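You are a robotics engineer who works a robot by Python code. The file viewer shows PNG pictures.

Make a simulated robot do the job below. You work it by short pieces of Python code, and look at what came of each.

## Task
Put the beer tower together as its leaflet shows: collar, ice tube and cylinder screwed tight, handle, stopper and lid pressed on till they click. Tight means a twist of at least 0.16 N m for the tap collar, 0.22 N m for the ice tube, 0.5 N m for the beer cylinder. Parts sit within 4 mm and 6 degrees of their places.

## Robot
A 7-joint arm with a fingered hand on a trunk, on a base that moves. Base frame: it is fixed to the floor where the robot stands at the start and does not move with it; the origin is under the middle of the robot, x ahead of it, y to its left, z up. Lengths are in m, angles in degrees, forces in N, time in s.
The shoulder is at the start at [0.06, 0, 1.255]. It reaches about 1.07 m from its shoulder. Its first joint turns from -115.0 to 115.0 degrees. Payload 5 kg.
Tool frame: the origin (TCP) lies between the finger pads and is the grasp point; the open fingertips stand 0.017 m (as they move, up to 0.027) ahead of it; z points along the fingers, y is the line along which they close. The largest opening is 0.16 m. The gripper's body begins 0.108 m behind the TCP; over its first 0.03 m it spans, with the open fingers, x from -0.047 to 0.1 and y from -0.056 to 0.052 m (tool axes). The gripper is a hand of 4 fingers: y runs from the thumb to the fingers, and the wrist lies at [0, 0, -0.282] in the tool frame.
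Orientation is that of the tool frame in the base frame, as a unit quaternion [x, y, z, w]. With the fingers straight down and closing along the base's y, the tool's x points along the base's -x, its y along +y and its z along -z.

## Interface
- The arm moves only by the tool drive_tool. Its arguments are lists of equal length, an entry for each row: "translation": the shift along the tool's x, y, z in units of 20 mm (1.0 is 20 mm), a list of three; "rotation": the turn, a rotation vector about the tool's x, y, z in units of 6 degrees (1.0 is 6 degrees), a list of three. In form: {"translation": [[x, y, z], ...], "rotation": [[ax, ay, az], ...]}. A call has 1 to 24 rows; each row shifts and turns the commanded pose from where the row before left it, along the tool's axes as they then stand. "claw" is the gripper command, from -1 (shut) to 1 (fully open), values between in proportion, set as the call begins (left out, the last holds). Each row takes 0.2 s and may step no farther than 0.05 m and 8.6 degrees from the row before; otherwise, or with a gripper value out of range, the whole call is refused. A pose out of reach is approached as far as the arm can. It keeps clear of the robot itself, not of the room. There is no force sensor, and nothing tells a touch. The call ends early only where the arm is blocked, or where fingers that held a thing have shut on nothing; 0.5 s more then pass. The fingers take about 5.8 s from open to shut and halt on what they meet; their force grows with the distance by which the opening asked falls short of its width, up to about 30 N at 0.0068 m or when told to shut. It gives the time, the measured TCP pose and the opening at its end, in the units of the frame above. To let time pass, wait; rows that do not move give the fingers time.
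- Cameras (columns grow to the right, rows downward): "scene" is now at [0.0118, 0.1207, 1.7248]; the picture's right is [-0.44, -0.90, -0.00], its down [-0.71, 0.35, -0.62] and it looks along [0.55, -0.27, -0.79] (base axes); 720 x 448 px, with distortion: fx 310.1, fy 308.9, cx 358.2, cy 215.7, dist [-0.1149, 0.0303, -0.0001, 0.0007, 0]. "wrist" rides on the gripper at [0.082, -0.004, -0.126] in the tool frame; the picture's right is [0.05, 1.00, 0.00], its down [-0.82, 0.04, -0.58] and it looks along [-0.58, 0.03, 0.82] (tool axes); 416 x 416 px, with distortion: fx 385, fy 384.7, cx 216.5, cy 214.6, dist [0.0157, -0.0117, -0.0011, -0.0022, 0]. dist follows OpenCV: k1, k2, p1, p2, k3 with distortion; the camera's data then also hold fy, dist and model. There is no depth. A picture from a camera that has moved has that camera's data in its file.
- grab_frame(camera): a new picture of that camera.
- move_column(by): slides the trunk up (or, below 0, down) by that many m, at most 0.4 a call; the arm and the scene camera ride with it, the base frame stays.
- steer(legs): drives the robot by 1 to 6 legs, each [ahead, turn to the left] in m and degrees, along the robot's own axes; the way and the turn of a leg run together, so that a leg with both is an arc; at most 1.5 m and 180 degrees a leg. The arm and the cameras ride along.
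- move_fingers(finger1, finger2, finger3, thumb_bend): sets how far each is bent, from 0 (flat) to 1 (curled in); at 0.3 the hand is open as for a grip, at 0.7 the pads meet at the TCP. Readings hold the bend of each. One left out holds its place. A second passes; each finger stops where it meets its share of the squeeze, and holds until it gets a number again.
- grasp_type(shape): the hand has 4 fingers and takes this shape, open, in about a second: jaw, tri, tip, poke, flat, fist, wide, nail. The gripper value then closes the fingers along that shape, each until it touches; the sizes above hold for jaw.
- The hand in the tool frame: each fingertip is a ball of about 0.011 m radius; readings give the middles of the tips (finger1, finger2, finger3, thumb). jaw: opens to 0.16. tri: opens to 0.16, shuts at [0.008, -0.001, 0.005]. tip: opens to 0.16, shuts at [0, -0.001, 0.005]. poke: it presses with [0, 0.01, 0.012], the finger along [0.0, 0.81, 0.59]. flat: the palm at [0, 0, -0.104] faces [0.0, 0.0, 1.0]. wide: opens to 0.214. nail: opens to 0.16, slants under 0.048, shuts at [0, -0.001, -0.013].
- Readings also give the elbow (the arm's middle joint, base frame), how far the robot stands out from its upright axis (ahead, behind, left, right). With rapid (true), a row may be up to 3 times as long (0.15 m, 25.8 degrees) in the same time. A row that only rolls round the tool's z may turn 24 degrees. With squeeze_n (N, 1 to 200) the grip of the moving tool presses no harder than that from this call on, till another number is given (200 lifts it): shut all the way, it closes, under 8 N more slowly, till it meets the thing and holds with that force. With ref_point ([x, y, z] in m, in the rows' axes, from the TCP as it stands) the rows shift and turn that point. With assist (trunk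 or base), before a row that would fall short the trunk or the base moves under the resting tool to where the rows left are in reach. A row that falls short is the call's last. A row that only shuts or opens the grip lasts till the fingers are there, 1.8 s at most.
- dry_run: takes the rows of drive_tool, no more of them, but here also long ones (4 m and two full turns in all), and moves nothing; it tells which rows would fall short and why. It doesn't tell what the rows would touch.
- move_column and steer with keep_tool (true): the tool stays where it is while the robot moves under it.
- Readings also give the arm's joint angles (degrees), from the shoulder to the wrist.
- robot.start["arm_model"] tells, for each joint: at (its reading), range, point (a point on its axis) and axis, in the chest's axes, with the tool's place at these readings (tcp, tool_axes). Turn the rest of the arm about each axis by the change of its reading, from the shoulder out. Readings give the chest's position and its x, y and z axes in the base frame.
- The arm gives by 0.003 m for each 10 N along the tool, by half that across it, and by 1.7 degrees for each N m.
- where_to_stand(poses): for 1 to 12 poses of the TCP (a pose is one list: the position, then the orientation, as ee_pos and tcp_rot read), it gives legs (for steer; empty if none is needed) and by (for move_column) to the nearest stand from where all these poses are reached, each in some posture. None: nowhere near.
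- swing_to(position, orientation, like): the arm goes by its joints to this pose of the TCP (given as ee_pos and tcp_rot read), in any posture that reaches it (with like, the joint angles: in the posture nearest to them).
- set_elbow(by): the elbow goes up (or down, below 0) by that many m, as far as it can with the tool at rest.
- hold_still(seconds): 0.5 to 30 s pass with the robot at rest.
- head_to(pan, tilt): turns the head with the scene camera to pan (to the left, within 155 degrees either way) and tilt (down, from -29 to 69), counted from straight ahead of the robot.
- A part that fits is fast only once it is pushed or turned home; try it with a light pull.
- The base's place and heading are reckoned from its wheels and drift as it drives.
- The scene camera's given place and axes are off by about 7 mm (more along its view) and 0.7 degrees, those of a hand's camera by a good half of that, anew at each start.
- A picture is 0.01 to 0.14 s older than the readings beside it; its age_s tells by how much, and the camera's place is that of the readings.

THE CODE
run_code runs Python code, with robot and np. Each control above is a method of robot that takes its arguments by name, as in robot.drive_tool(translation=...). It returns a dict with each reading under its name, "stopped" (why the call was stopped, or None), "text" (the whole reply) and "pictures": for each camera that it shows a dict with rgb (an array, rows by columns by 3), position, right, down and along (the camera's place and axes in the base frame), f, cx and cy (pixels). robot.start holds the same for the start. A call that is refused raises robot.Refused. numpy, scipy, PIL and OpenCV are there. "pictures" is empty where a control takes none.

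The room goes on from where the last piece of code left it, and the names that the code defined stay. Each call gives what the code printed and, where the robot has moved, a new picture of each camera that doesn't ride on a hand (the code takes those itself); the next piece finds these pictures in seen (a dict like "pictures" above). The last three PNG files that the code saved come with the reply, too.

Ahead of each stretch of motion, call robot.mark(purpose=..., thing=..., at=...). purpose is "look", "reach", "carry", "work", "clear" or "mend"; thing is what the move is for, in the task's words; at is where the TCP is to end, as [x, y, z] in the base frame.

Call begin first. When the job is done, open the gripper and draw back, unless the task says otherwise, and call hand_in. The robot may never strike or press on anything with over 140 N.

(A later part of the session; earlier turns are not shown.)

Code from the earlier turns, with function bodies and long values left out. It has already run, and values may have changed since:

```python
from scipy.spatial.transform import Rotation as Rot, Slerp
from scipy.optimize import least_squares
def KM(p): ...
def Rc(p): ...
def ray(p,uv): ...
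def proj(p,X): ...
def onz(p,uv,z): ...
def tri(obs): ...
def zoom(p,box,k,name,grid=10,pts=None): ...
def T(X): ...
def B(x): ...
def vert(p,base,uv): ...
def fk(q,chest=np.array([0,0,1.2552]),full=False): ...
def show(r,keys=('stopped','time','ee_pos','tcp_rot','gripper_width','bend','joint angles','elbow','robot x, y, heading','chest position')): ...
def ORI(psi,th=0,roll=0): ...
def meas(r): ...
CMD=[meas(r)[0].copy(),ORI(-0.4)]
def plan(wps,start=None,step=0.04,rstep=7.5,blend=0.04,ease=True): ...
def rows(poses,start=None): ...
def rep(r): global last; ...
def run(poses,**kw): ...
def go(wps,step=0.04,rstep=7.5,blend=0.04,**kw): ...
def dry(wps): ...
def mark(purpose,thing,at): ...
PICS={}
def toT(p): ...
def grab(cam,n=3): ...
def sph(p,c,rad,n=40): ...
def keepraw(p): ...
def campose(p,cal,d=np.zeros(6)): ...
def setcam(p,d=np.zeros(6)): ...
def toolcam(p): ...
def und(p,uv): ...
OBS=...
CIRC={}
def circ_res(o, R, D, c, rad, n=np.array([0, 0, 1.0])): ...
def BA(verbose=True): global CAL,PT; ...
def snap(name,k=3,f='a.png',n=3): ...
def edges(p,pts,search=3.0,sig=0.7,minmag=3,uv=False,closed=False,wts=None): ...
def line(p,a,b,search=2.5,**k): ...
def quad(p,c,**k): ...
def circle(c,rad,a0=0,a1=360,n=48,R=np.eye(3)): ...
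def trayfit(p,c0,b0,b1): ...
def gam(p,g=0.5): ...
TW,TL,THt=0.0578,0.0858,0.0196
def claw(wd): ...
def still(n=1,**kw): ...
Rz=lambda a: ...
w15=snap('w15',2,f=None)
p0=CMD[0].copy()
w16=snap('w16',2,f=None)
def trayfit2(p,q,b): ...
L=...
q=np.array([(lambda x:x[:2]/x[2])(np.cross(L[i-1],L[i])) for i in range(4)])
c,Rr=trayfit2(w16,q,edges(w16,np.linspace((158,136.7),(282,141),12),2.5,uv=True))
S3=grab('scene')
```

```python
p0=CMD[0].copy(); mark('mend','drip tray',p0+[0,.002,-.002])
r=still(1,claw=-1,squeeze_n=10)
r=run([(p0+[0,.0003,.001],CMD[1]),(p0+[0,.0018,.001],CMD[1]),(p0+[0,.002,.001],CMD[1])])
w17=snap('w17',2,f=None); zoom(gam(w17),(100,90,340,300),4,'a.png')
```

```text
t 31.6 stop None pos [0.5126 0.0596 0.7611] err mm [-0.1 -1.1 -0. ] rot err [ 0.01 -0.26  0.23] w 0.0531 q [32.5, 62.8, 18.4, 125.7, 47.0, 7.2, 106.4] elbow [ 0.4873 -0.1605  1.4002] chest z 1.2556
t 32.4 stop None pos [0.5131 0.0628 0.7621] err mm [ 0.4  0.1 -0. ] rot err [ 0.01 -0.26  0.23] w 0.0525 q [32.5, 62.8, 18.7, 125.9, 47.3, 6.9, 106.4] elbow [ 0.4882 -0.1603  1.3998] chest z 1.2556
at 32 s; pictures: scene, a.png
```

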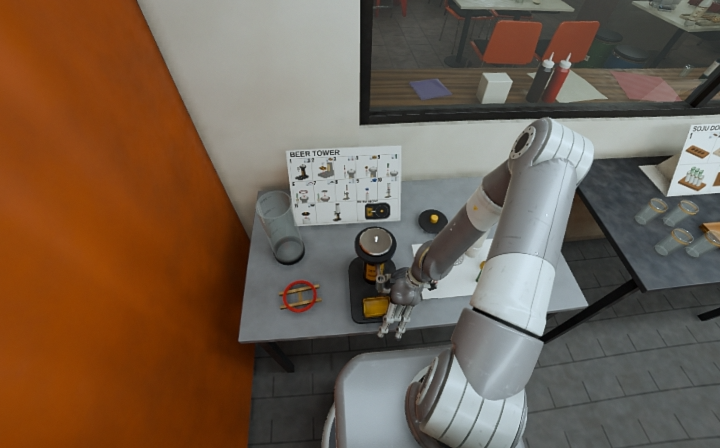

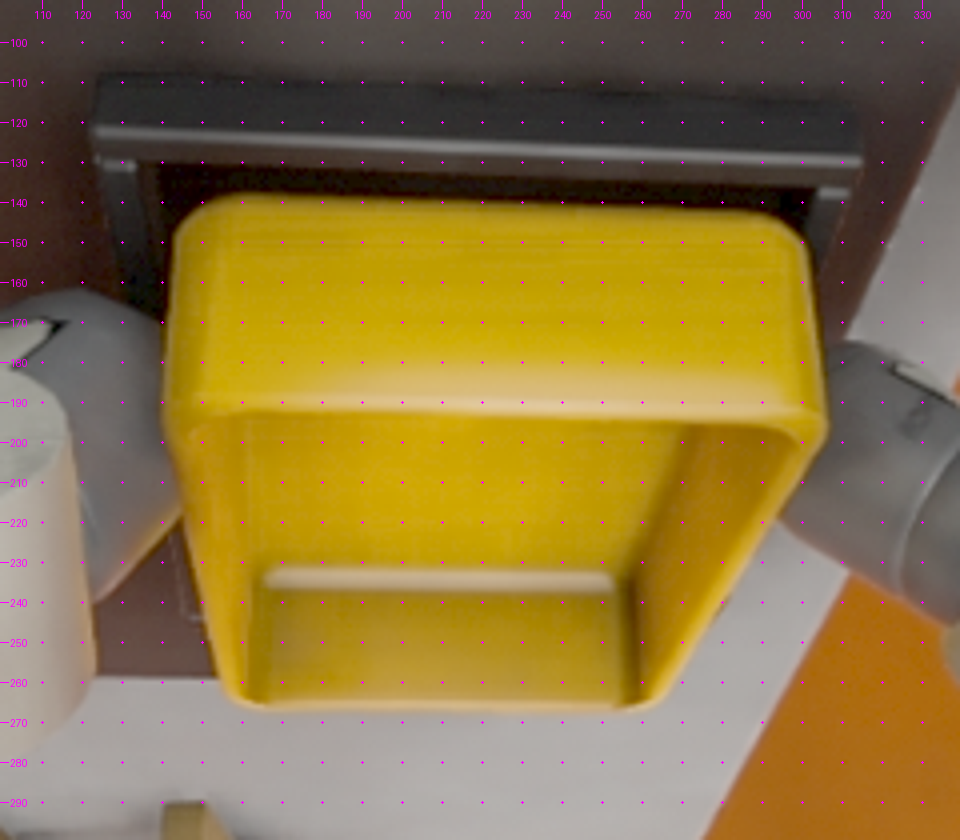

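```python
p0=CMD[0].copy()
r=run([(p0+[.001,0,0],CMD[1]),(p0+[.001,-.0002,-.0015],CMD[1]),(p0+[.001,-.0005,-.003],CMD[1])])
w18=snap('w18',2,f=None); zoom(gam(w18),(100,90,340,300),4,'a.png')
mark('clear','drip tray',CMD[0]+[0,-.02,.02])
r=still(1,claw=claw(0.072))
w19=snap('w19',2,f=None); zoom(gam(w19),(100,90,340,300),4,'b.png')
```

```text
t 33.1 stop None pos [0.5131 0.0613 0.7598] err mm [-0.7 -1.   0.7] rot err [ 0.24 -0.11  0.16] w 0.0525 q [32.4, 63.1, 18.5, 125.5, 47.2, 7.1, 106.3] elbow [ 0.4878 -0.1563  1.3977] chest z 1.2556
t 34.5 stop None pos [0.5129 0.0622 0.7593] err mm [-0.9 -0.1  0.2] rot err [ 0.08 -0.3   0.16] w 0.0715 q [32.4, 63.2, 18.6, 125.5, 47.3, 7.0, 106.3] elbow [ 0.4878 -0.1563  1.3977] chest z 1.2556
at 35 s; pictures: scene, a.png, b.png
```

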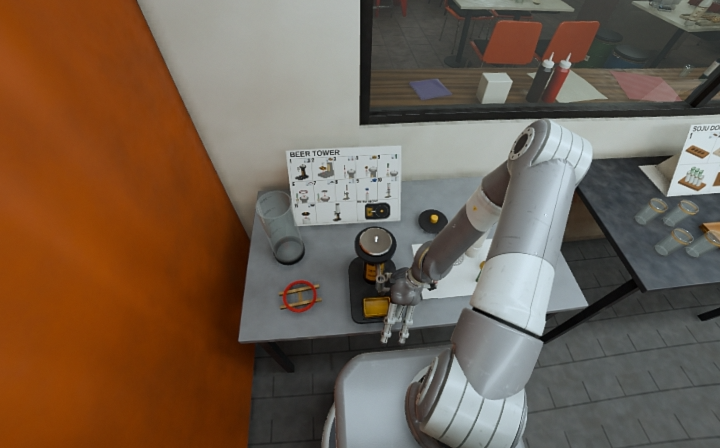

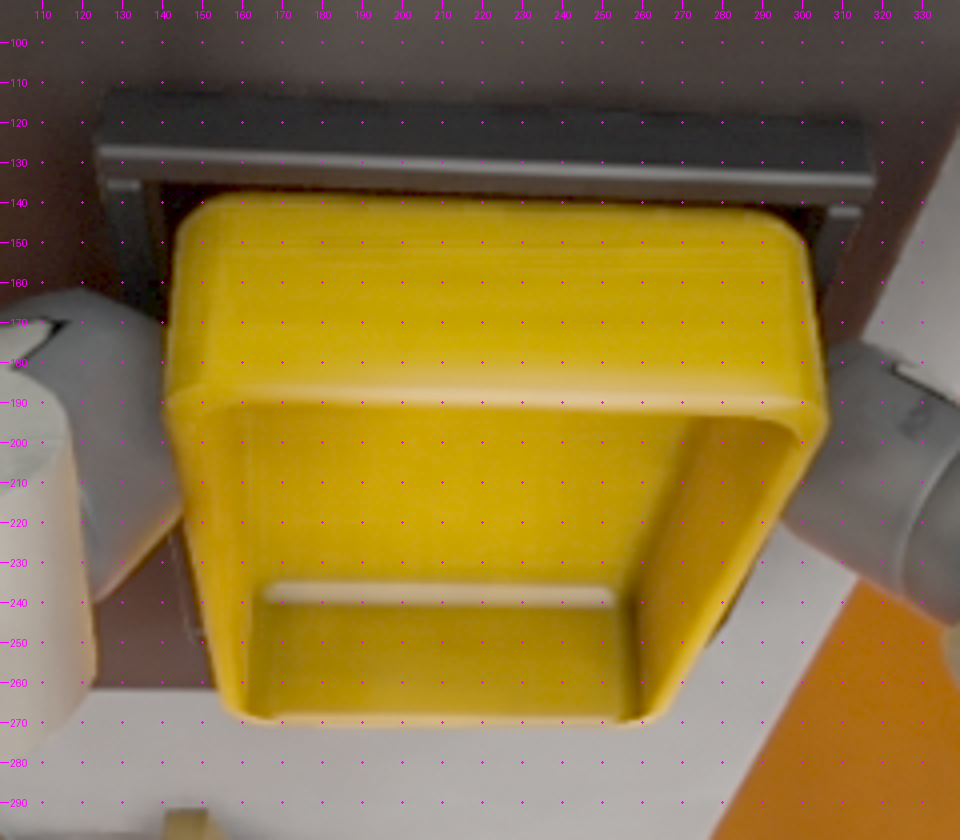

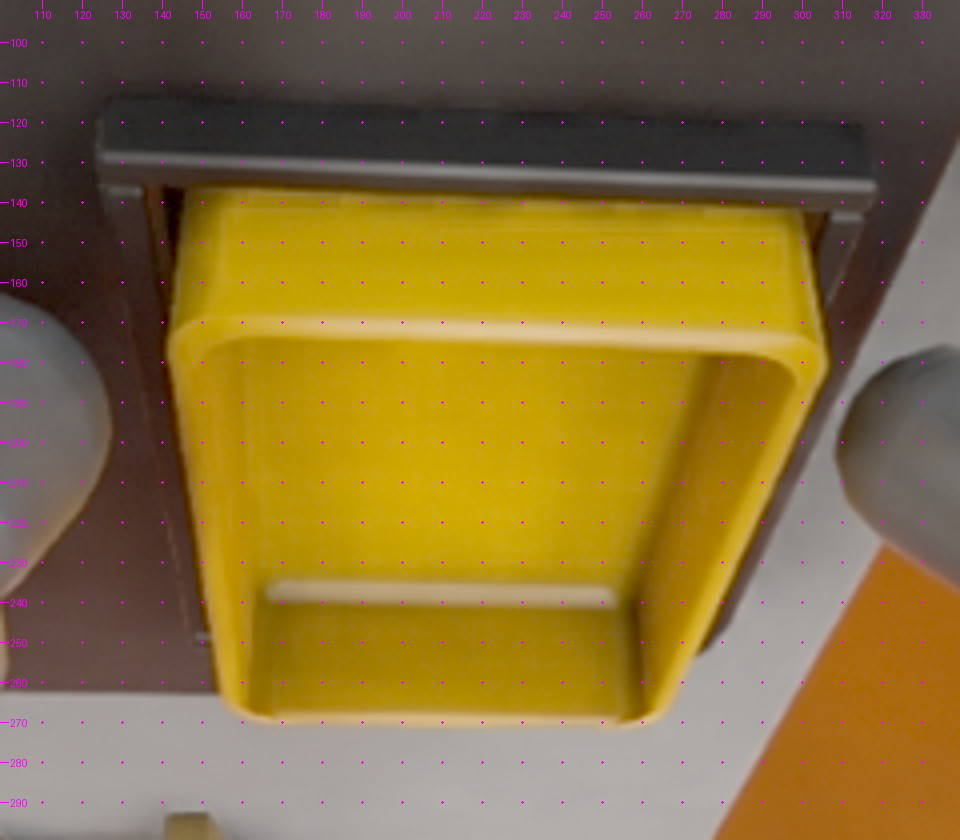

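```python
mark('reach','tap piston',(0.585,-0.125,0.785))
r=go([((0.513,0.035,0.785),CMD[1]),((0.52,-0.04,0.83),ORI(90,16)),((0.55,-0.125,0.85),ORI(90,3))],step=0.04)
w20=snap('w20')
```

```text
t 37.0 stop None pos [ 0.5494 -0.1254  0.8487] err mm [-0.6 -0.4 -1.3] rot err [-0.17 -0.04 -0.01] w 0.0716 q [14.5, 44.0, -9.8, 125.6, 34.3, 17.6, 115.8] elbow [ 0.4606 -0.0555  1.5068] chest z 1.2557
at 37 s; pictures: scene, a.png
```

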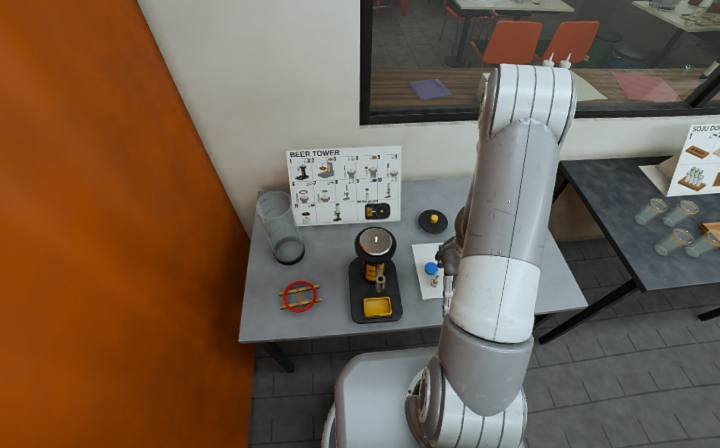

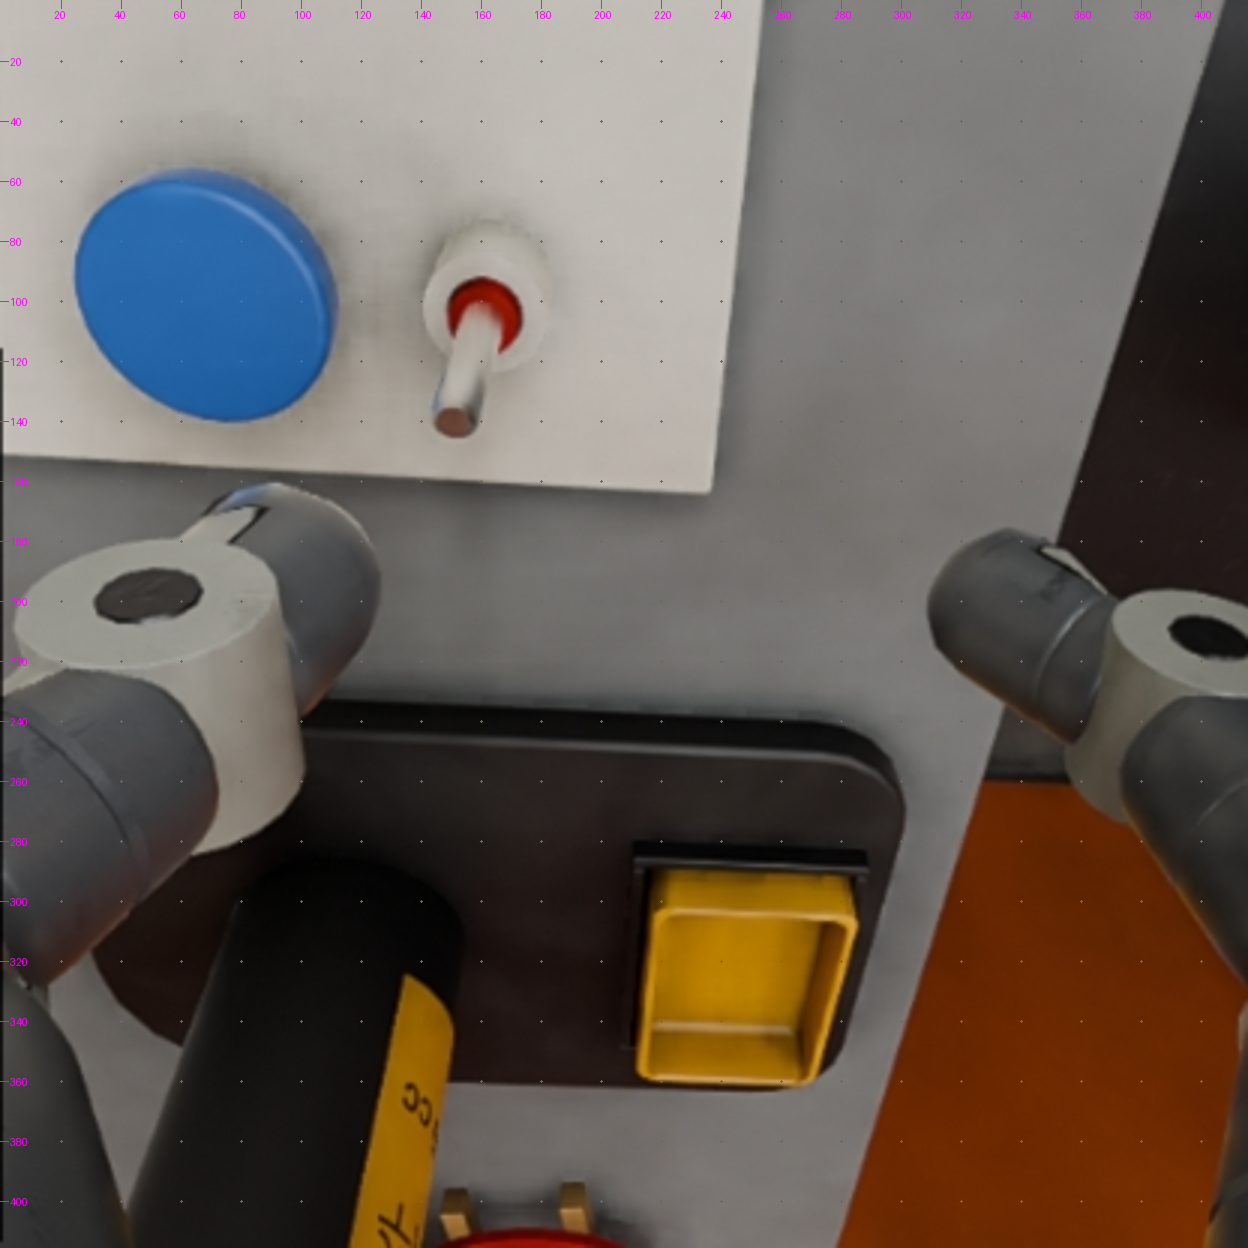

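```python
print(onz(w20,(151,140.3),0.793),onz(w20,(161,104),0.747),onz(w20,(236,163.3),0.725))
r=go([((0.584,-0.126,0.815),ORI(90,0))],step=0.012,claw=claw(0.028))
w21=snap('w21',f=None)
zoom(w20,(130,65,195,155),10,'a.png',grid=5); zoom(w21,(0,0,416,416),3,'b.png',grid=20);zoom(w21,(180,80,260,190),10,'c.png',grid=5)
```

```text
[ 0.5842 -0.1231  0.793 ] [ 0.5845 -0.1237  0.747 ] [ 0.5346 -0.0729  0.725 ]
t 38.7 stop None pos [ 0.5832 -0.1264  0.8143] err mm [-0.8 -0.4 -0.7] rot err [ 0.1  -0.06 -0.07] w 0.0276 q [10.0, 50.6, -11.2, 119.3, 36.1, 16.0, 119.2] elbow [ 0.4937 -0.0385  1.4702] chest z 1.2557
at 39 s; pictures: scene, a.png, b.png, c.png
```

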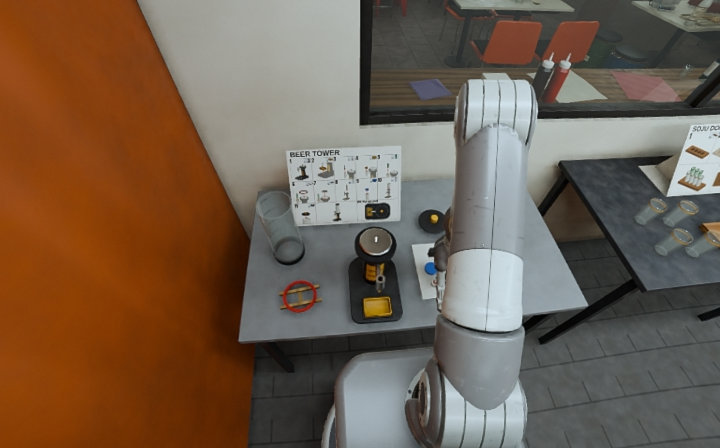

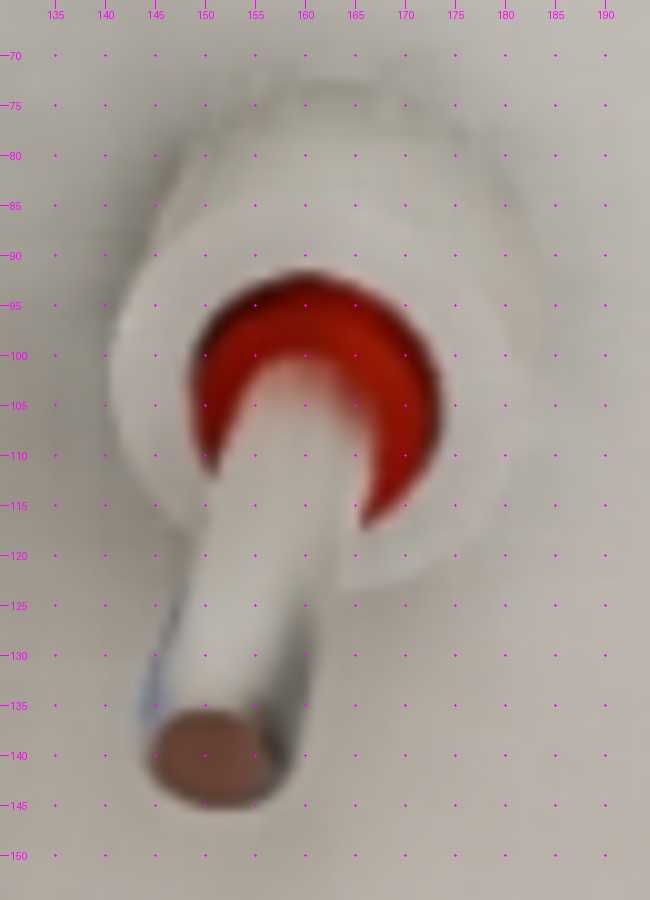

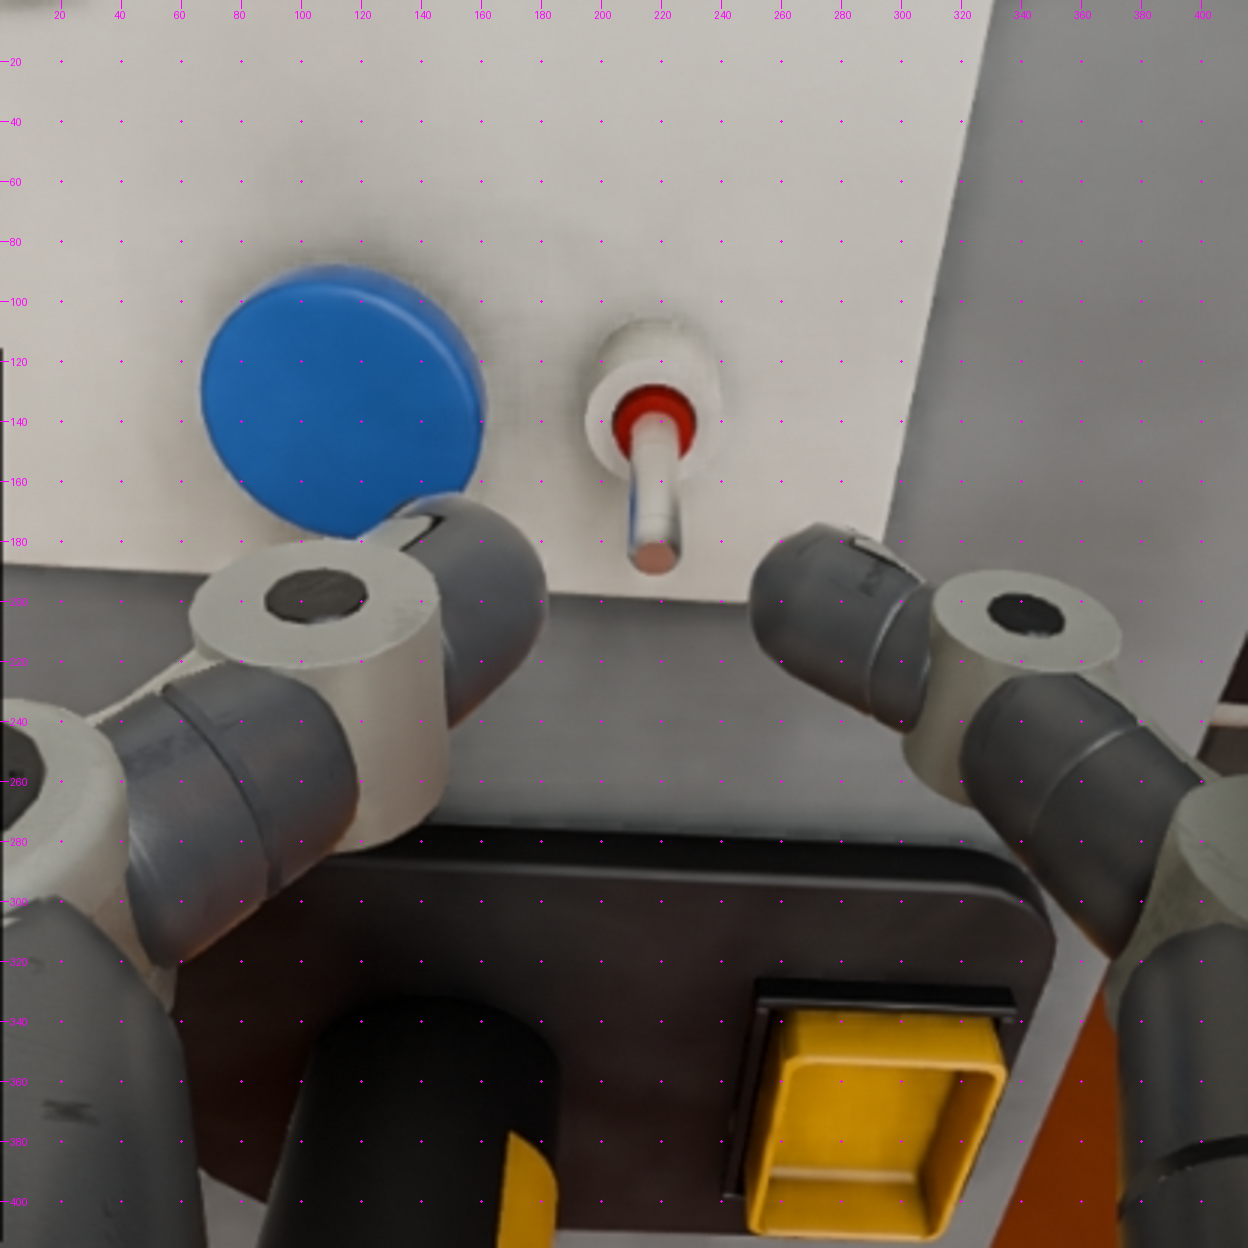

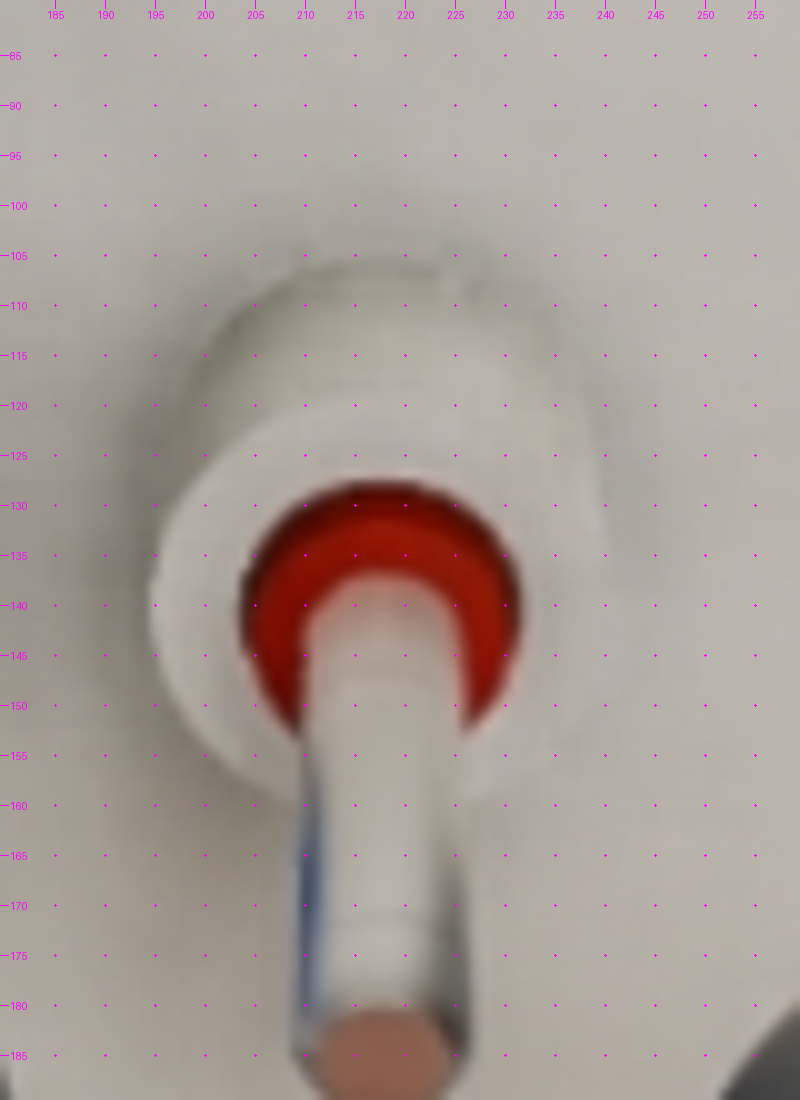

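```python
OBS['recNR'].update(w20=(288.3,288),w21=(338,335.3)); OBS['recFR'].update(w20=(210.7,285.3),w21=(252,332))
OBS['label'].update(w20=(134,324),w21=(169.3,376.3))
OBS['ptop']={'w20':(150.5,140.2),'w21':(217.8,185.6)}
OBS['matNL']={'w20':(236.2,163.5),'W1':(386.3,274.3)}
def addc(name,x0,views,search=3,**k):
    c=CIRC.setdefault(name,{'x0':np.array(x0,float),'obs':{}})
    for v,arcs in views.items():
        p=PICS[v]; x=np.array(x0,float)
        for it,sr in enumerate((search,2)):
            e=np.vstack([edges(p,circle(x,x[3],a0,a1,max(4,int(abs(a1-a0)/8))),sr,**k) for a0,a1 in arcs])
            D=und(p,e); xx=x.copy()
            x=least_squares(lambda y:np.r_[circ_res(p['position'],Rc(p),D,y[:3],y[3]),(y-xx)/[.005,.005,.0005,.005]],x,loss='soft_l1',f_scale=.5,x_scale=1e-3).x
        q=circ_res(p['position'],Rc(p),D,x[:3],x[3]); e=e[np.abs(q)<1.0]
        c['obs'][v]=e; print(name,v,x,len(e),len(q),'rms',np.sqrt(np.mean(q[np.abs(q)<1]**2)).round(2))
addc('phold',[.5845,-.1237,.747,.007],{'w20':[(120,390)],'w21':[(140,400)]},search=4)
c=onz(w20,(67.5,100),0.748); print(c)
addc('stop',[*c,.0215],{'w20':[(-20,160)],'w21':[(-20,50),(100,160)]},search=6)
BA(False)
for k in('ptop','recNR','recFR','matNL','matFL','spout'): print(k,PT[k])
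print(vert(w21,PT['ptop']-[0,.011,0],(217.5,105.5)))
zoom(w21,(50,70,260,200),6,'a.png',grid=0,pts=np.vstack([circle(CIRC[n]['x0'],CIRC[n]['x0'][3]) for n in('stop','phold')]))
```

```text
phold w20 [ 0.5845 -0.1232  0.747   0.0076] 33 33 rms 0.23
phold w21 [ 0.5842 -0.1225  0.747   0.0076] 32 32 rms 0.17
[ 0.6393 -0.1234  0.748 ]
stop w20 [ 0.6395 -0.1218  0.748   0.0244] 22 22 rms 0.11
stop w21 [ 0.6401 -0.1218  0.748   0.0234] 11 15 rms 0.42
CAL mm [-1.6883 -1.2615  3.4912] +- [0.7086 0.4237 0.9287] deg [ 0.4074  0.2055 -0.0539] +- [0.1048 0.1154 0.1279] rad [0.0104 0.0122]
big res {}
phold [ 0.5837 -0.1216  0.7441  0.0077] [0.7 1.4 3.  0.1]
stop [ 0.6437 -0.1147  0.7325  0.0254] [1.6 2.1 4.5 0.5]
ptop [ 0.5837 -0.1221  0.7917]
recNR [0.4796 0.0377 0.7441]
recFR [0.5473 0.038  0.7434]
matNL [ 0.5337 -0.0746  0.7282]
matFL [ 0.7524 -0.0756  0.7289]
spout [0.5143 0.0845 0.8758]
[ 0.5844 -0.1331  0.721 ]
at 39 s; pictures: a.png
```

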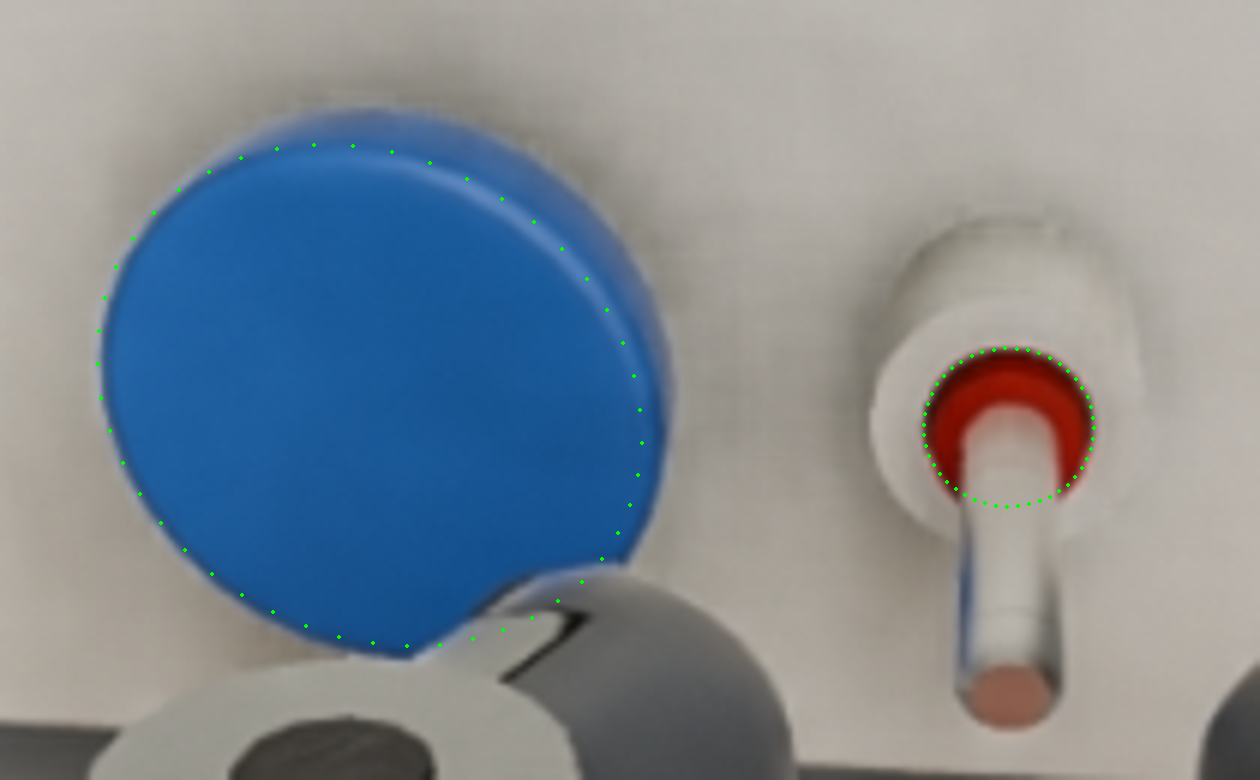

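```python
del CIRC['stop']
addc('stop',[.6395,-.1218,.748,.0244],{'w20':[(-20,160)],'w21':[(-20,70),(140,165)]},search=4)
BA(False); print(PT['ptop'], w21['tool'][0]-w21['cmd'][0], w20['tool'][0]-w20['cmd'][0])
pg=PT['ptop']+[-0.0008,0,-0.007]
mark('reach','tap piston',pg)
r=go([(pg+[0,0,.015],ORI(90)),(pg,ORI(90))],step=0.012,blend=.005,claw=claw(0.02))
w22=snap('w22',f=None); zoom(w22,(130,110,310,260),6,'a.png',grid=10)
print(r['fingertips'])
```

```text
stop w20 [ 0.6378 -0.1216  0.748   0.0242] 22 22 rms 0.13
stop w21 [ 0.6386 -0.1211  0.748   0.0242] 14 15 rms 0.09
CAL mm [-1.6274 -1.2464  3.4095] +- [0.7077 0.4234 0.9273] deg [ 0.4022  0.1875 -0.0796] +- [0.1047 0.1153 0.128 ] rad [0.0104 0.0122]
big res {}
phold [ 0.5835 -0.1236  0.7489  0.0075] [0.7 1.3 2.8 0.1]
stop [ 0.6374 -0.1225  0.7509  0.0239] [1.3 1.7 3.8 0.5]
[ 0.5836 -0.1237  0.7946] [-0.0008 -0.001   0.0002] [-0.0004 -0.0015  0.0007]
t 39.8 stop None pos [ 0.5816 -0.1226  0.7863] err mm [-1.2  1.1 -1.3] rot err [ 0.1  -0.06 -0.07] w 0.0213 q [12.0, 54.4, -8.6, 117.8, 38.4, 12.5, 118.5] elbow [ 0.5041 -0.0512  1.4483] chest z 1.2557
[[0.0303, 0.1203, -0.0105], [0.0, 0.0184, 0.0061], [-0.0298, 0.1241, -0.0137], [-0.0001, -0.0221, 0.0032]]
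at 40 s; pictures: scene, a.png
```

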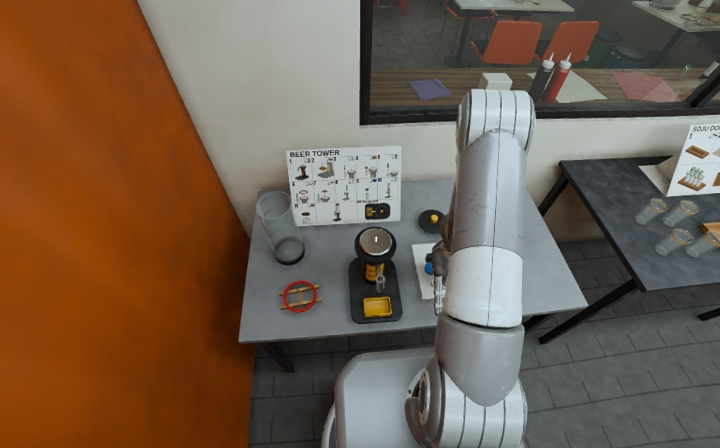

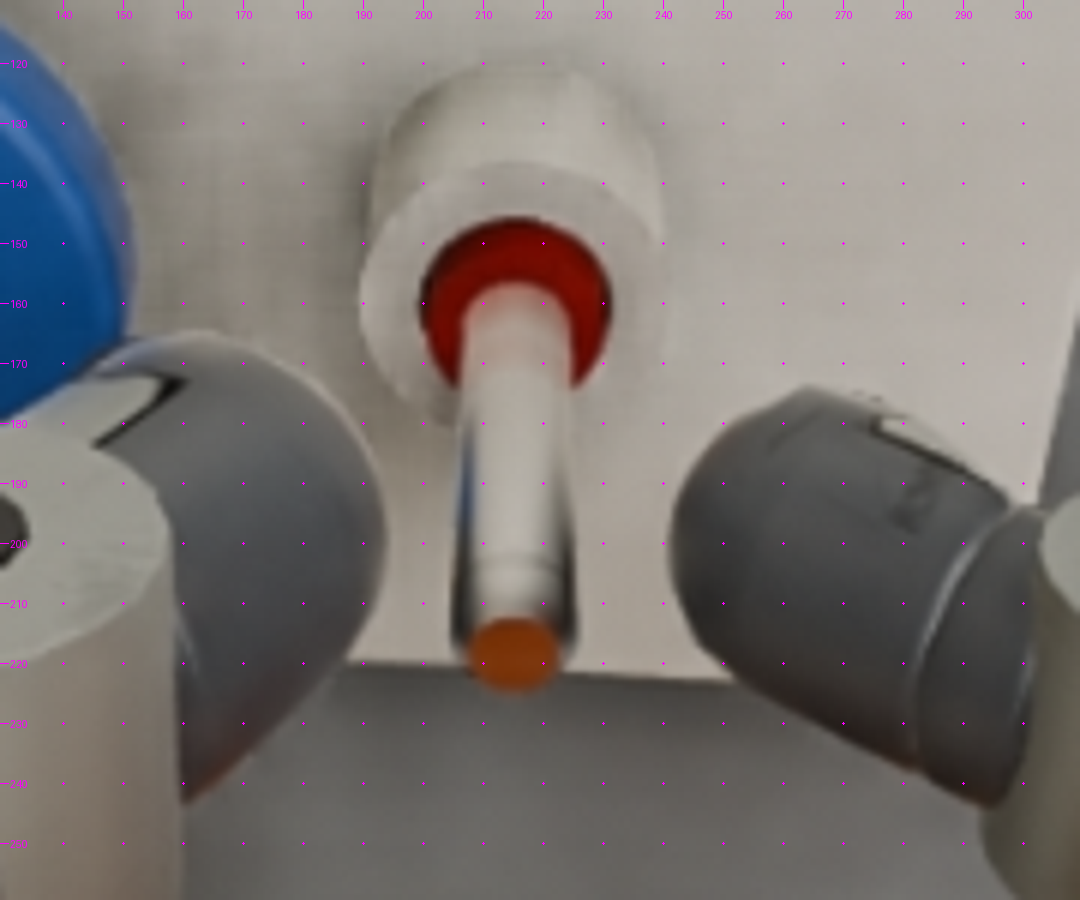

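```python
OBS['ptop']['w22']=(215,218.5)
addc('phold',CIRC['phold']['x0'],{'w22':[(140,400)]},search=4)
BA(False); pp,R=w22['tool']; print(PT['ptop'],R.T@(PT['ptop']-pp),R.T@(CIRC['phold']['x0'][:3]-pp),pp-CMD[0])
```

```text
phold w22 [ 0.5834 -0.1237  0.7489  0.0075] 32 32 rms 0.25
CAL mm [-1.6143 -1.2325  3.3821] +- [0.7065 0.4225 0.8995] deg [ 0.4065  0.1839 -0.0752] +- [0.1041 0.1142 0.1249] rad [0.0104 0.0122]
big res {}
phold [ 0.5835 -0.1238  0.7492  0.0075] [0.7 1.3 2.6 0.1]
stop [ 0.6373 -0.1227  0.7513  0.0238] [1.2 1.7 3.6 0.4]
[ 0.5836 -0.1239  0.7949] [-0.0005 -0.0017 -0.0078] [-0.0004 -0.0016  0.0378] [-0.0009 -0.0006 -0.0006]
at 40 s; pictures: none, as the robot has not moved
```

```python
p0=CMD[0]+[.0007,.0005,0]
r=run([(p0,CMD[1])]*6,claw=-1,squeeze_n=8); print(r['fingertips'])
w23=snap('w23',f=None); zoom(w23,(130,110,310,260),5,'a.png',grid=10)
```

```text
t 42.1 stop None pos [ 0.5831 -0.1238  0.7865] err mm [-0.4 -0.5 -1.1] rot err [ 0.1  -0.06 -0.07] w 0.0025 q [11.8, 54.3, -8.7, 117.7, 38.3, 12.8, 118.5] elbow [ 0.5022 -0.0507  1.4502] chest z 1.2557
[[0.0296, 0.0959, 0.004], [-0.0003, 0.0119, 0.0071], [-0.0305, 0.0968, 0.0043], [-0.0004, -0.0154, 0.0033]]
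at 42 s; pictures: scene, a.png
```

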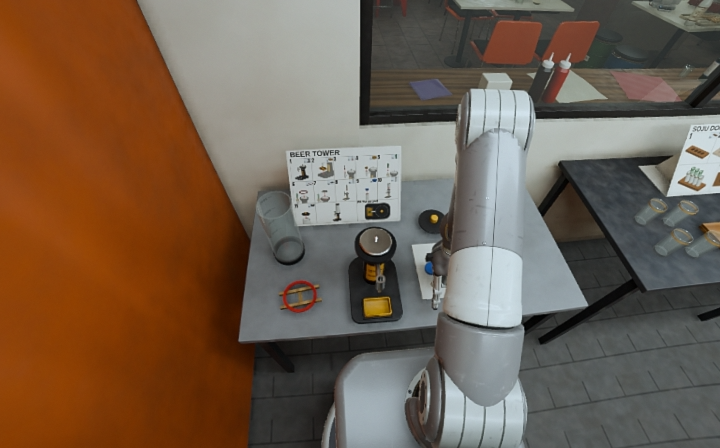

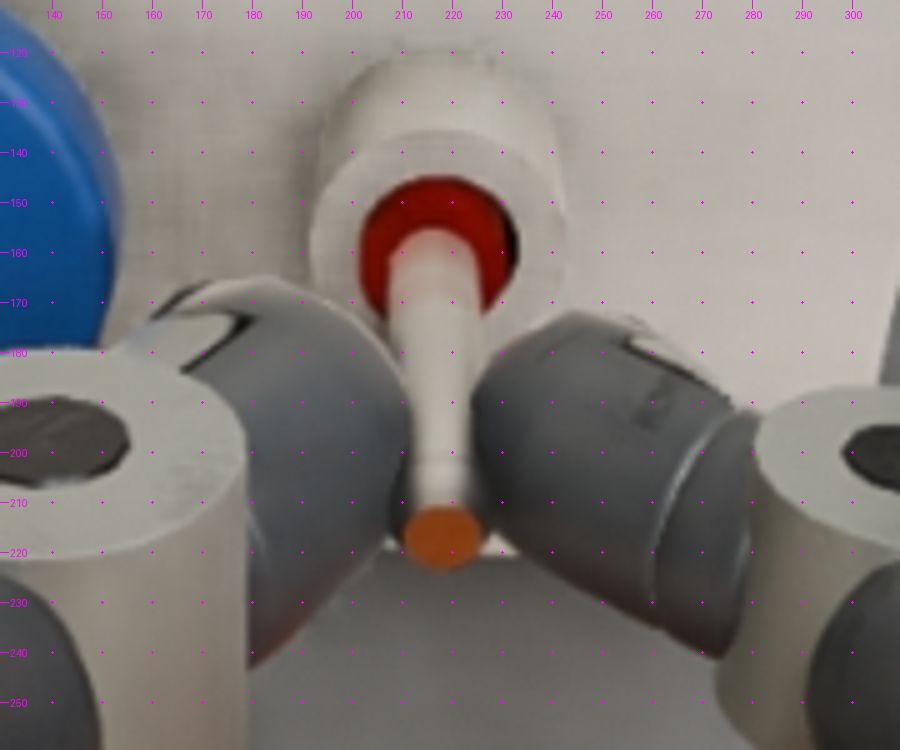

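```python
mark('carry','tap piston',(0.514,0.083,0.99))
r=go([(CMD[0]+[0,0,.04],CMD[1])],step=0.01); print(r['fingertips'])
w24=snap('w24',f=None); zoom(w24,(130,90,310,260),6,'a.png',grid=10)
```

```text
t 43.6 stop None pos [ 0.5824 -0.1233  0.8269] err mm [-1.1 -0.1 -0.7] rot err [ 0.1  -0.06 -0.07] w 0.0021 q [8.7, 48.8, -12.2, 120.3, 35.1, 17.1, 120.1] elbow [ 0.49   -0.0316  1.4797] chest z 1.2556
[[0.0293, 0.094, 0.0029], [-0.0003, 0.0119, 0.0071], [-0.0303, 0.0953, 0.004], [-0.0004, -0.0154, 0.0033]]
at 44 s; pictures: scene, a.png
```

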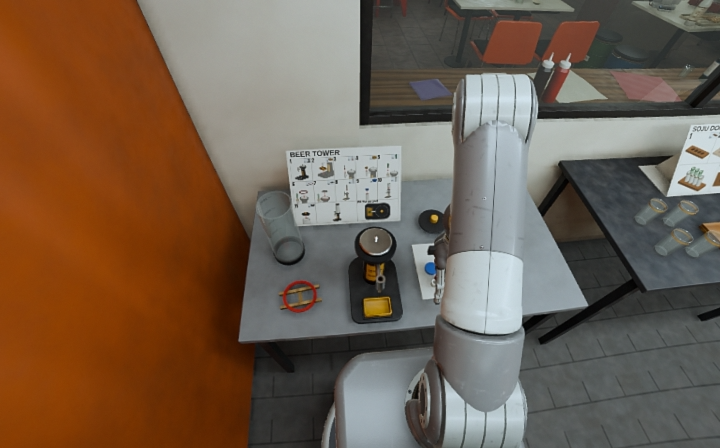

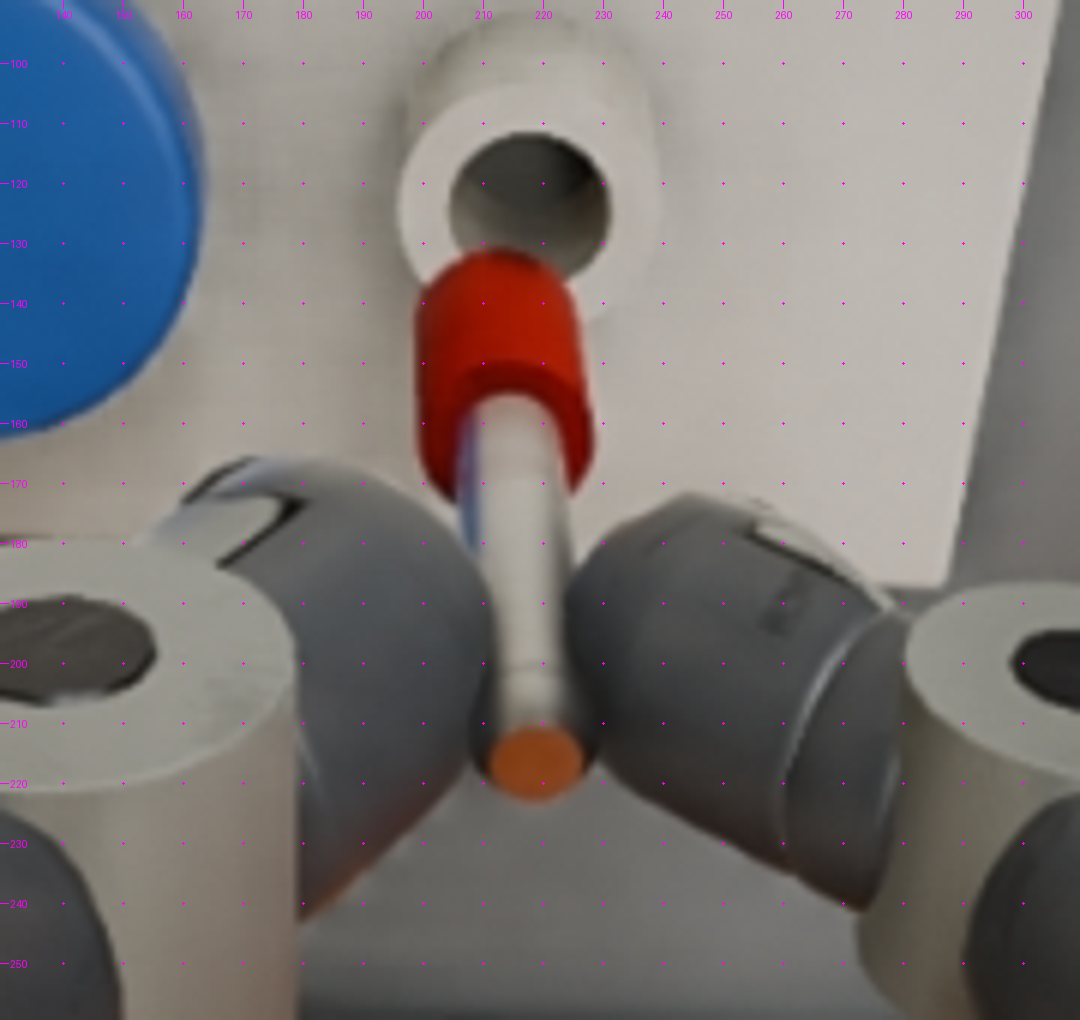

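```python
r=go([((0.565,-0.10,0.99),ORI(90)),((0.53,0.02,1.05),ORI(90))],step=0.04,blend=.06); print(r['fingertips'])
w25=snap('w25')
```

```text
t 45.8 stop None pos [0.5296 0.0192 1.0503] err mm [-0.4 -0.8  0.3] rot err [-0.03 -0.25 -0.  ] w 0.002 q [-33.9, 10.2, -36.5, 136.8, 0.1, 40.9, 158.2] elbow [0.2736 0.0624 1.6297] chest z 1.2536
[[0.0293, 0.094, 0.0029], [-0.0003, 0.0119, 0.0071], [-0.0303, 0.0953, 0.004], [-0.0004, -0.0154, 0.0033]]
at 46 s; pictures: scene, a.png
```

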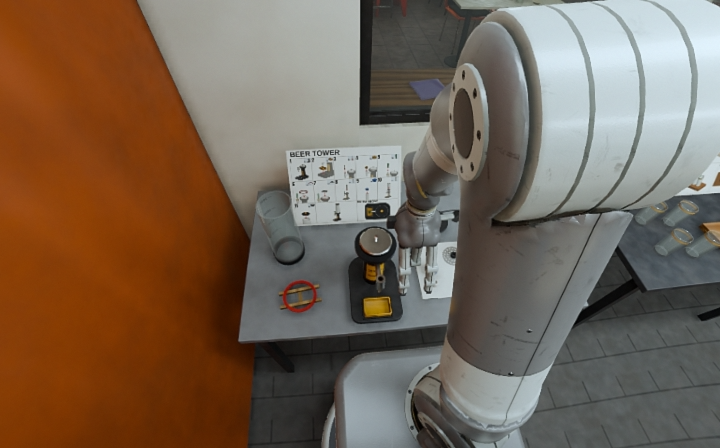

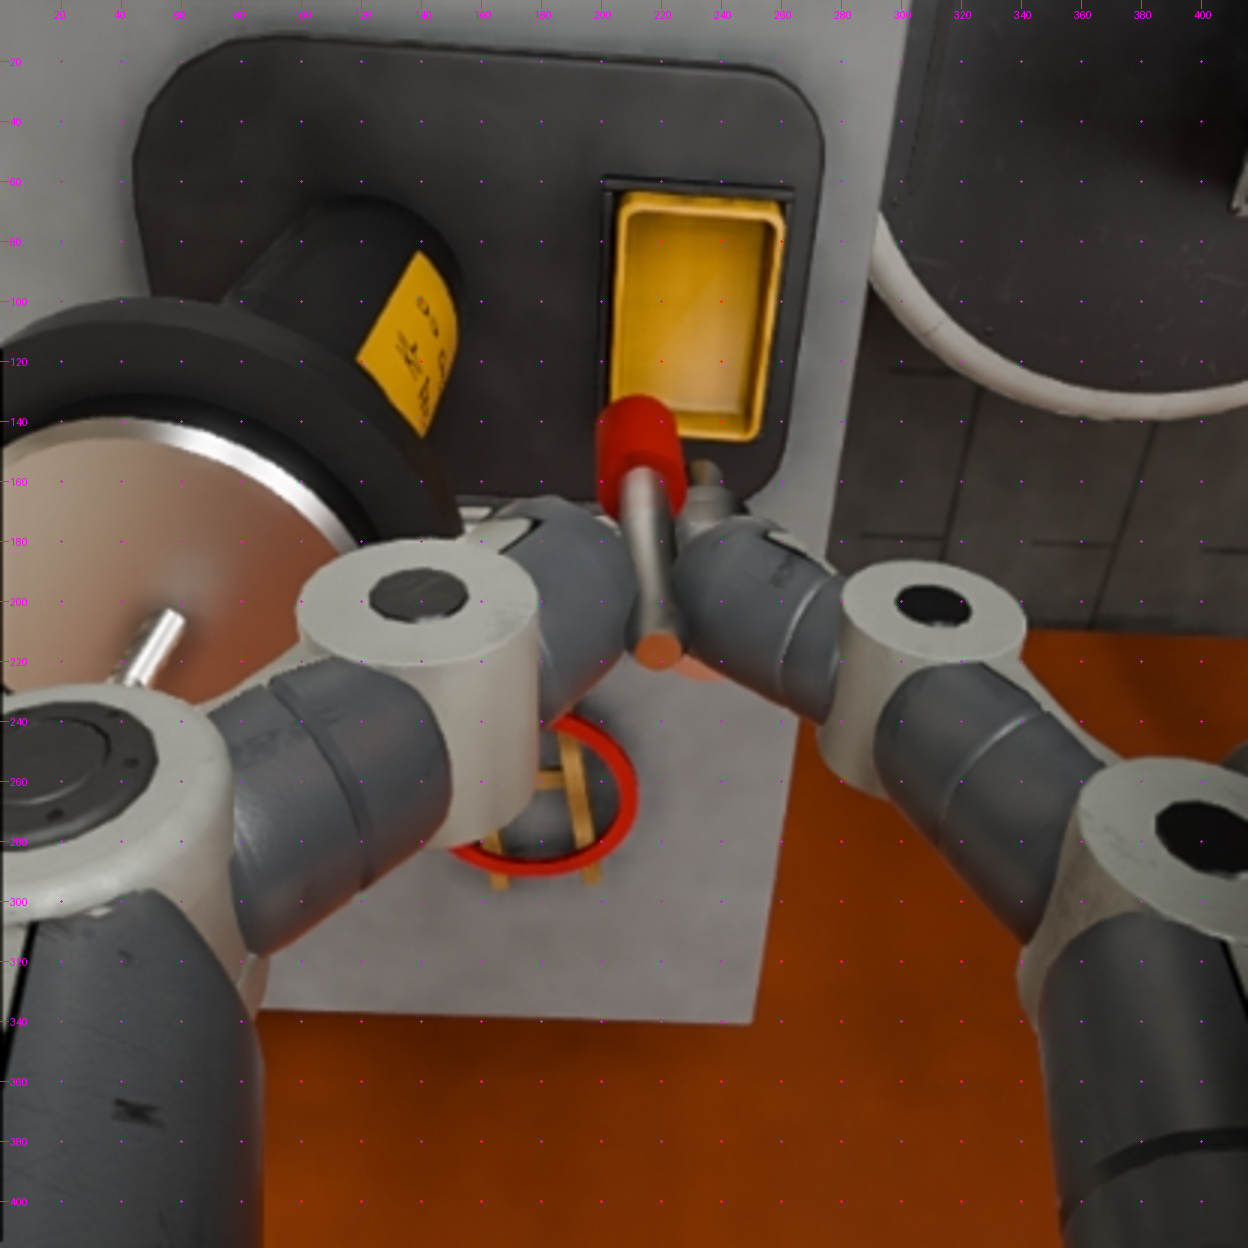

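```python
def pistfit(p,top):
    tc=toolcam(p); o,d=ray(tc,top); T0=o+d*(-0.0073-o[2])/d[2]
    im=p['rgb'].astype(float); m=((im[...,0]>1.9*im[...,1])&(im[...,0]>1.9*im[...,2])&(im[...,0]>40)).astype(np.uint8); m[:110]=0;m[180:]=0;m[:,:180]=0;m[:,245:]=0
    ys,xs=np.nonzero(m); y0=ys.min(); cx=xs[ys<y0+12].mean()
    t=np.radians(np.linspace(185,355,20)); e=edges(p,np.c_[cx+13.3*np.cos(t),y0+12.5+13*np.sin(t)],2.5,uv=True); D=und(p,e)
    def f(x):
        a=np.array([x[0],x[1],1]);a/=np.linalg.norm(a); return circ_res(tc['position'],Rc(tc),D,T0+a*0.0695,x[2],a)
    so=least_squares(f,[0,0,.007]); a=np.array([*so.x[:2],1]);a/=np.linalg.norm(a); print('top',T0,'tilt',np.degrees(so.x[:2]),'r',so.x[2],'rms',so.fun.std()); return T0,a
for p in(w24,w25): T0,ax=pistfit(p,(218.4,216.6))
def level(ax,psi):
    return ORI(psi)@Rot.align_vectors([[0,0,1]],[ax])[0].as_matrix()
Rp=level(ax,100); tipT=T0+ax*0.07
r=go([(np.array([0.5148,0.084,0.992])-Rp@tipT,Rp)],step=0.03)
w26=snap('w26'); zoom(w26,(160,70,280,230),7,'b.png',grid=5)
```

```text
top [ 0.     -0.0005 -0.0073] tilt [-2.6838 -2.1694] r 0.006988281696993543 rms 0.08441170726288899
top [ 0.     -0.0005 -0.0073] tilt [ 7.0283 -5.0724] r 0.004881180463426308 rms 0.2907401840321477
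t 46.8 stop None pos [0.5131 0.0847 1.0543] err mm [-0.4 -0.  -0.5] rot err [-0.22  0.39  0.36] w 0.002 q [-33.6, 11.5, -30.4, 134.0, 4.1, 50.8, 145.9] elbow [0.2795 0.07   1.6253] chest z 1.2536
at 47 s; pictures: scene, a.png, b.png
```

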